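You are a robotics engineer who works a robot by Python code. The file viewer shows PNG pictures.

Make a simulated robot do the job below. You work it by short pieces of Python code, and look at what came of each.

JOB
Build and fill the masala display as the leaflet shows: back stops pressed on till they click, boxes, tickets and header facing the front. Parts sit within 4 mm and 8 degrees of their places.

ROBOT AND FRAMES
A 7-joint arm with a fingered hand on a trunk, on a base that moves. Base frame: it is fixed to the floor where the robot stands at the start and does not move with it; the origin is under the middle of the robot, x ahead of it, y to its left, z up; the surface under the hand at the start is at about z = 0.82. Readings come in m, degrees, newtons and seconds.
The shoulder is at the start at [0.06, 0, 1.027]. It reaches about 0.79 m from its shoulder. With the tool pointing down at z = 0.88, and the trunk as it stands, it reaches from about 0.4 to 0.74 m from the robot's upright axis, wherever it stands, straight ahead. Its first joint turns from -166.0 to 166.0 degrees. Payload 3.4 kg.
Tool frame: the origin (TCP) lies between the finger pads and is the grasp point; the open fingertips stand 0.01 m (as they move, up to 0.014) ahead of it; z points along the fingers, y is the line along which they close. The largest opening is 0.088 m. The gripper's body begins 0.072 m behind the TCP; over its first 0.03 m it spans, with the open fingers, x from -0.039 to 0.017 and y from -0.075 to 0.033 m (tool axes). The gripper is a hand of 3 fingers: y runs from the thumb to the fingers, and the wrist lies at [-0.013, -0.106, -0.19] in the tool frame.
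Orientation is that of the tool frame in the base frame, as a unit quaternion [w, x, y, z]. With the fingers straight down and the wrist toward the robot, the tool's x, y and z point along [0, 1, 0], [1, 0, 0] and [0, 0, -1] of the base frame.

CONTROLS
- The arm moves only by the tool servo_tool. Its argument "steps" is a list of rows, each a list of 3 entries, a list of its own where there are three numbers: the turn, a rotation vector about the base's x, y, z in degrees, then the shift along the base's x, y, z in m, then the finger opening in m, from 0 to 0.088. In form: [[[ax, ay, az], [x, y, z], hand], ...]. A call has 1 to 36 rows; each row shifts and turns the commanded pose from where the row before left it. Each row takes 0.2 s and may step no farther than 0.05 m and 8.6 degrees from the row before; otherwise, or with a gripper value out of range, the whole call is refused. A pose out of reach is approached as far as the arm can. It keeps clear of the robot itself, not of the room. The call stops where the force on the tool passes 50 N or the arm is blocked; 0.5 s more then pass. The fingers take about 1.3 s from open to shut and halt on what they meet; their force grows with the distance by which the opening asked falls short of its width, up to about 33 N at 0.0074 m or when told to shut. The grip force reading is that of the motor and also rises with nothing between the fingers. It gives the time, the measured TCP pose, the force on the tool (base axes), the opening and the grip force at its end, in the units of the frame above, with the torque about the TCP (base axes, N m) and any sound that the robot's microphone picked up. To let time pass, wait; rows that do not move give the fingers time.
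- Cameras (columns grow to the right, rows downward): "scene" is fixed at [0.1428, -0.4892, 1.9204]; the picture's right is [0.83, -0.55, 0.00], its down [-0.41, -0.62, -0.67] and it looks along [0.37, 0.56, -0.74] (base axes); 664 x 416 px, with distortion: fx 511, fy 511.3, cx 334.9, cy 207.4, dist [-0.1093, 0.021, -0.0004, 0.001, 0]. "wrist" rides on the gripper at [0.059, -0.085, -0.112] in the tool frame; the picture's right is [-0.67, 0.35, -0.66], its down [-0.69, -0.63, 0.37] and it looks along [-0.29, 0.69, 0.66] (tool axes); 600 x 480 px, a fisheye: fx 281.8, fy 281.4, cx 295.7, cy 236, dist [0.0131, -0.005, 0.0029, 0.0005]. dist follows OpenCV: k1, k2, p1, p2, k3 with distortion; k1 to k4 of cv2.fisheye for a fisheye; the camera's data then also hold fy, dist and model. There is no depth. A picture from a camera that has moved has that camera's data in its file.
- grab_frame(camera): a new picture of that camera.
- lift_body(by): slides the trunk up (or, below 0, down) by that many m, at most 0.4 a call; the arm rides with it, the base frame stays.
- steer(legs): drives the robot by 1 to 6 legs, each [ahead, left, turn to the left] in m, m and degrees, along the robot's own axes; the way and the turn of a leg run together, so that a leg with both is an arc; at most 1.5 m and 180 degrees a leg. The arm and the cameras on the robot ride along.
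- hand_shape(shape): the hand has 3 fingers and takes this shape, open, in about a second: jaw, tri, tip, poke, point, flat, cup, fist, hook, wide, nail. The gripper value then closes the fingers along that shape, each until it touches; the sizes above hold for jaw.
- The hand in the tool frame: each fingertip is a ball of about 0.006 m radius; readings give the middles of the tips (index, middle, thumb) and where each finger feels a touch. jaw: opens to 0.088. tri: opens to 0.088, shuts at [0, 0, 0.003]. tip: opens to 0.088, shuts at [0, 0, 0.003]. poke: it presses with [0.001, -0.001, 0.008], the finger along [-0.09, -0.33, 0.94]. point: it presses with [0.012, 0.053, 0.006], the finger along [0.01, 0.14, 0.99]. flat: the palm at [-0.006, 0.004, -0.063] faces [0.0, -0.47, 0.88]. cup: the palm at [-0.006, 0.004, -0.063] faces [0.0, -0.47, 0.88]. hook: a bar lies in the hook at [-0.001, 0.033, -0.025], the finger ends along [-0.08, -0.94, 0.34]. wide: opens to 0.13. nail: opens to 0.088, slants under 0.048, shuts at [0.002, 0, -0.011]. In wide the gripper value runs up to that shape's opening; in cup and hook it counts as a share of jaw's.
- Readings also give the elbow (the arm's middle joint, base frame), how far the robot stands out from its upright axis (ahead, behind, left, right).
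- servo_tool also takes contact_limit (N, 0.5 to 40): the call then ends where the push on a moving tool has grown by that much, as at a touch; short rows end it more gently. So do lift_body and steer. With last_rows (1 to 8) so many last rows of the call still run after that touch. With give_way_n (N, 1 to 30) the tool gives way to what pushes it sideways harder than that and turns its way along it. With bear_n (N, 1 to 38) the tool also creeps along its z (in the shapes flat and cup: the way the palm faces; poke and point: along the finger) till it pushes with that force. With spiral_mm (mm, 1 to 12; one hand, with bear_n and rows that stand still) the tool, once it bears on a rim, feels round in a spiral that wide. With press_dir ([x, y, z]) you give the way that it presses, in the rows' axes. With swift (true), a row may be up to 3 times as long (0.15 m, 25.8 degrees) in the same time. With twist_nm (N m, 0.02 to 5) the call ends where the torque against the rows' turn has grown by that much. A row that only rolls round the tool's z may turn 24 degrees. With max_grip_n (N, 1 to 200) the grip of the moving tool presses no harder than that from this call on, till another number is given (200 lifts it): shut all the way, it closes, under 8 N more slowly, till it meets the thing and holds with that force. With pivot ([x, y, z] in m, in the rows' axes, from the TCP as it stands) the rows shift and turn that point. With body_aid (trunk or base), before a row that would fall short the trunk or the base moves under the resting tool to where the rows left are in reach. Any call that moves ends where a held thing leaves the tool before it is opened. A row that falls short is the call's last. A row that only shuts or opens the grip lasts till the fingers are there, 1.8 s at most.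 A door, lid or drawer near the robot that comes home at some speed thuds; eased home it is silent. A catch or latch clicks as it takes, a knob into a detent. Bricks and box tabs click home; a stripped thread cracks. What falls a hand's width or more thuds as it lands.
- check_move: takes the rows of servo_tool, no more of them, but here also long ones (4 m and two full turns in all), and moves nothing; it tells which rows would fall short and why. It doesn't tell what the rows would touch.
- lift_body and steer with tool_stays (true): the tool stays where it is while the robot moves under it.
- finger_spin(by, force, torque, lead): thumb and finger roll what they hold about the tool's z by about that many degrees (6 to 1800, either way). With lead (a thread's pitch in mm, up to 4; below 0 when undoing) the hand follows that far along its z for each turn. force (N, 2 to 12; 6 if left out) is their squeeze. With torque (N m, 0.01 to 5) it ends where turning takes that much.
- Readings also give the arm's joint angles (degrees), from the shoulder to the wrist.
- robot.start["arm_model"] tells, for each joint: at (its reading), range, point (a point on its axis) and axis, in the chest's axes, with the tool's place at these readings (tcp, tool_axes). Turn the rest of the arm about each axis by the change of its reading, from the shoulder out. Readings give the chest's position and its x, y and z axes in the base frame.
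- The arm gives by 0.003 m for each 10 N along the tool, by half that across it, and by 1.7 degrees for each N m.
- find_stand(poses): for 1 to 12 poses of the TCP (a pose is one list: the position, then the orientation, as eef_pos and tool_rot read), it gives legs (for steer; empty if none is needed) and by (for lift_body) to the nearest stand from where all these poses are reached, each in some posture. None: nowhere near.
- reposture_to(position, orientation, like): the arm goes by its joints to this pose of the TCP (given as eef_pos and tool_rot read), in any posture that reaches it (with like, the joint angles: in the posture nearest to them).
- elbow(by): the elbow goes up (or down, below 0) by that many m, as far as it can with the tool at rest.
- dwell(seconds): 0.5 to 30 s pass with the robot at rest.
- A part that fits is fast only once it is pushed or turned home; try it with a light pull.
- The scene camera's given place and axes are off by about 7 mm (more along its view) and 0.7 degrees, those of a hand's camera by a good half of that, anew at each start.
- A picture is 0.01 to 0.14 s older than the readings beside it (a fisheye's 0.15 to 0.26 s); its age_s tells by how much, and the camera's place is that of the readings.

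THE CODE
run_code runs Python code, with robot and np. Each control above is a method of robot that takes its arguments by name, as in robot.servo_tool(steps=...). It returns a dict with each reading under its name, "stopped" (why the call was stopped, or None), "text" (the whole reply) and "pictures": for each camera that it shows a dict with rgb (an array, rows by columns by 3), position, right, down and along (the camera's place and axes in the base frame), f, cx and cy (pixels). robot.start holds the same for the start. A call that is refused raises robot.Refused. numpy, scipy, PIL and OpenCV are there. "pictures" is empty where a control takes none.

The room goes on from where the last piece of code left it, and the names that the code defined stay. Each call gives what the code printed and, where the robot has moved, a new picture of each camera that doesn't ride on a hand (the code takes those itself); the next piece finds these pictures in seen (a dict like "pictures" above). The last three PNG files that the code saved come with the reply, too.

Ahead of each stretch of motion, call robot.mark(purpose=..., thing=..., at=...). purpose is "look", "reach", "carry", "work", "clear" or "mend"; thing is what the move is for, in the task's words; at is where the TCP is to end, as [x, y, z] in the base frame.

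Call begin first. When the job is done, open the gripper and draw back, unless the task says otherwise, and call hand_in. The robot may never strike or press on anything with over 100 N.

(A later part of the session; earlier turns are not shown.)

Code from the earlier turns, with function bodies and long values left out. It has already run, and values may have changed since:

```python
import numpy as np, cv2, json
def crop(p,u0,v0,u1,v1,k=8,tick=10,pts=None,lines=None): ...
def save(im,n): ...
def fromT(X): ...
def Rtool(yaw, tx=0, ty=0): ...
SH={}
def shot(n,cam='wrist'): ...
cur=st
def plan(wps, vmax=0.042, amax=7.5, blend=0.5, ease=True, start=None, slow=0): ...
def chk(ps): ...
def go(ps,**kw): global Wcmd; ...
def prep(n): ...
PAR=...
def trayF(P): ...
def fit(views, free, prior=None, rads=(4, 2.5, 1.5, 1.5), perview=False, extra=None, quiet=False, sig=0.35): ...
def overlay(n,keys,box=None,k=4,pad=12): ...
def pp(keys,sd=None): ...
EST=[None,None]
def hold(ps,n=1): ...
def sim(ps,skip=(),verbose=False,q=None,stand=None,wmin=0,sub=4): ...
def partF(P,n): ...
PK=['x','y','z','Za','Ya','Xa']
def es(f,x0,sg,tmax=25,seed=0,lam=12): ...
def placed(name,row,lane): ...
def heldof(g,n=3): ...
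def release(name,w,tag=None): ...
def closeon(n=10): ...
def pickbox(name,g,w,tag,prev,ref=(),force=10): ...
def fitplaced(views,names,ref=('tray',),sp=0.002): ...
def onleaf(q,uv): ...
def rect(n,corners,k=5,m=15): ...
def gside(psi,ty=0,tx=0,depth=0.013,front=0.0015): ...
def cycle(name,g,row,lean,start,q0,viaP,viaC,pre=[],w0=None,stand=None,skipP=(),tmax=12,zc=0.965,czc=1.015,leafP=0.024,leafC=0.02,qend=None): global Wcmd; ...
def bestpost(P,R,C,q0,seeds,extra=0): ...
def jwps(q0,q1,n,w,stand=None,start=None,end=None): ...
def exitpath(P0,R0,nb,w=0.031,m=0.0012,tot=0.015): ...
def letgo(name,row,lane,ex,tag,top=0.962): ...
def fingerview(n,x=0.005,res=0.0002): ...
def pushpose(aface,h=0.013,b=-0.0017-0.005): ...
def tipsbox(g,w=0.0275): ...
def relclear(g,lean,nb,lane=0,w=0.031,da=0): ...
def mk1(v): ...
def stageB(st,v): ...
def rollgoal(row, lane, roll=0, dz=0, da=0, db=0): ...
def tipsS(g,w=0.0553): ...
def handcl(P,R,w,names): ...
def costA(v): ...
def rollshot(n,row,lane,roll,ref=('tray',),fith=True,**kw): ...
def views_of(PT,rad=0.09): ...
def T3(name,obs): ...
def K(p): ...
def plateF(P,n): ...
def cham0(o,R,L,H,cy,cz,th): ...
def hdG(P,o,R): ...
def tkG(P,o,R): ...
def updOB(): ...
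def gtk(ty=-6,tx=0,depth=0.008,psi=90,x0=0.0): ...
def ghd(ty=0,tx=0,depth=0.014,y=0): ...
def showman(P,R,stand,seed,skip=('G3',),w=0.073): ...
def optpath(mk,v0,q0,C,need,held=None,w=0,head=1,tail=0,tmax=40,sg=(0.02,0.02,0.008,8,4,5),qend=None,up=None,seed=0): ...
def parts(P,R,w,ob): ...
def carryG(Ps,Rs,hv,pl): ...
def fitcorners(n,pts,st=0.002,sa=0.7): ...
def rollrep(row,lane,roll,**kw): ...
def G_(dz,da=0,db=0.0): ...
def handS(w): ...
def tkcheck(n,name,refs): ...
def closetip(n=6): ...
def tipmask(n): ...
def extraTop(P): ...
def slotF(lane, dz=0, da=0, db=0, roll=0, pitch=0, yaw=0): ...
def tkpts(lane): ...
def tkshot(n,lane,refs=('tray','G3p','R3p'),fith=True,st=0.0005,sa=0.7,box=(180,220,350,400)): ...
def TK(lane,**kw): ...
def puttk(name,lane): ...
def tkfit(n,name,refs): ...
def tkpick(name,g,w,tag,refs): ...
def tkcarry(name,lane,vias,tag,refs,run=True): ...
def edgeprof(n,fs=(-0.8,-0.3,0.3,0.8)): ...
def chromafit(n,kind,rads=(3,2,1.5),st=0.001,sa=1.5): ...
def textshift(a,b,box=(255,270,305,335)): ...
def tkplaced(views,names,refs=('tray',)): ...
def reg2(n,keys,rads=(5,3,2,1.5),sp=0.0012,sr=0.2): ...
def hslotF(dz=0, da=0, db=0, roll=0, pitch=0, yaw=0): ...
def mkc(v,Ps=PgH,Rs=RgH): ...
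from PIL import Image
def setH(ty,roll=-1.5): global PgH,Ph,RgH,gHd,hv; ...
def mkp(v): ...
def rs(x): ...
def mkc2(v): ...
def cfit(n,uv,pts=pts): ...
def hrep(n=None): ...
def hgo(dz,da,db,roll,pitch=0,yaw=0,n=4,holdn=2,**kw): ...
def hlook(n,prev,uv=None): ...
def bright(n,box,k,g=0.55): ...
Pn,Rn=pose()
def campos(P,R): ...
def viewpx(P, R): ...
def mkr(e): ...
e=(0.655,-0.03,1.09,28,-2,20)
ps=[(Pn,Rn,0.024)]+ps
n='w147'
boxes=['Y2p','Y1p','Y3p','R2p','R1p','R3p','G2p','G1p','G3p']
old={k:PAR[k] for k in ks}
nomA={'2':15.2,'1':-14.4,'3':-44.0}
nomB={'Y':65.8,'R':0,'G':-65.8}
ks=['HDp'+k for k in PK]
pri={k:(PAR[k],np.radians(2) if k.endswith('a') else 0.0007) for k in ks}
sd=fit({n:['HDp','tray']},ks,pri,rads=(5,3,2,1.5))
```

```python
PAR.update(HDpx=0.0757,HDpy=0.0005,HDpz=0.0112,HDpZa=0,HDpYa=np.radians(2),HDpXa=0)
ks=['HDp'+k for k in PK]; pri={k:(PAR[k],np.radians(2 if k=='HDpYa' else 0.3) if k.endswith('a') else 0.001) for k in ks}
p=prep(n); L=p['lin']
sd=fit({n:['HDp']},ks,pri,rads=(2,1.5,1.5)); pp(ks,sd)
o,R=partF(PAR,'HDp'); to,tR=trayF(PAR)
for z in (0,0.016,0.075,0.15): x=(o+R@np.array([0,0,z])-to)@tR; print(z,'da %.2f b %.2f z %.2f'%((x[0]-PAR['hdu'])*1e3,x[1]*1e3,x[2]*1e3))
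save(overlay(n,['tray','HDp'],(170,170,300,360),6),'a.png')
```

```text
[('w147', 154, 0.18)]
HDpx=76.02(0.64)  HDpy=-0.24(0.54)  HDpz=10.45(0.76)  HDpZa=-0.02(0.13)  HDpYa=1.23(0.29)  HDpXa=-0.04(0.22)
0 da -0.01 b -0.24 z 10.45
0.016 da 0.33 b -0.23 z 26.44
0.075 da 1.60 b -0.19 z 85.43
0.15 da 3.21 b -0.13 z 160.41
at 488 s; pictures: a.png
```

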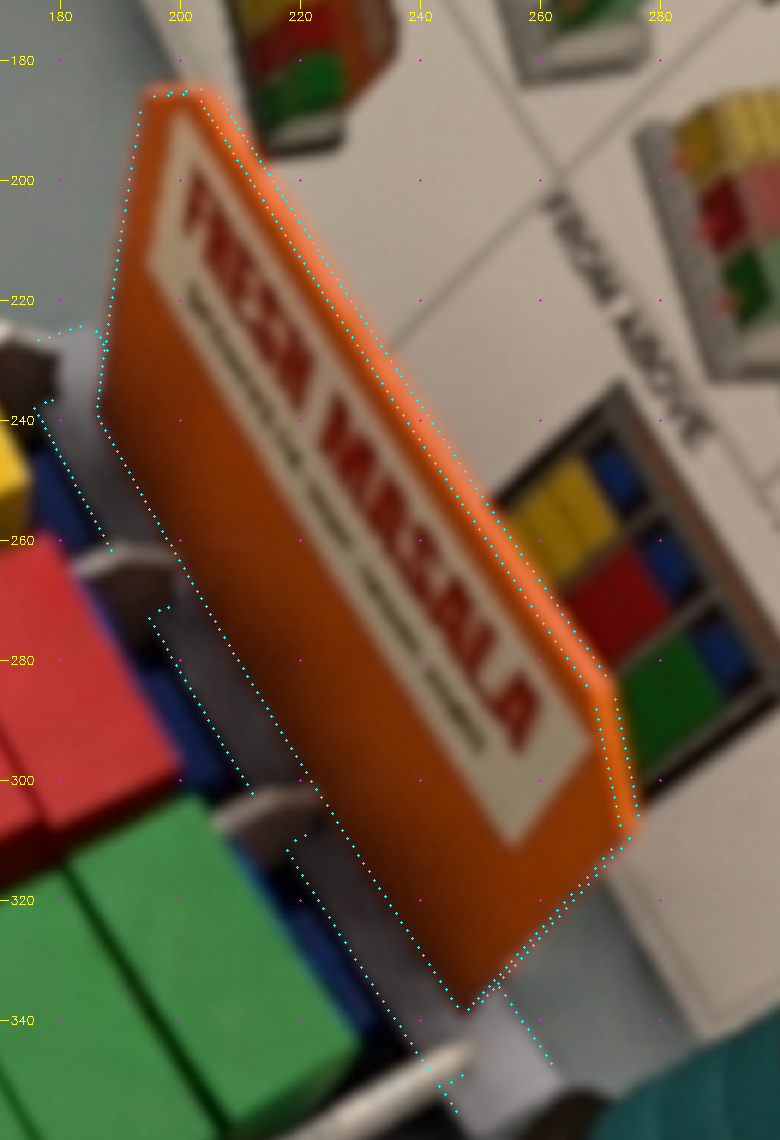

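Request:
hand_in()

```text
Handed in.
```

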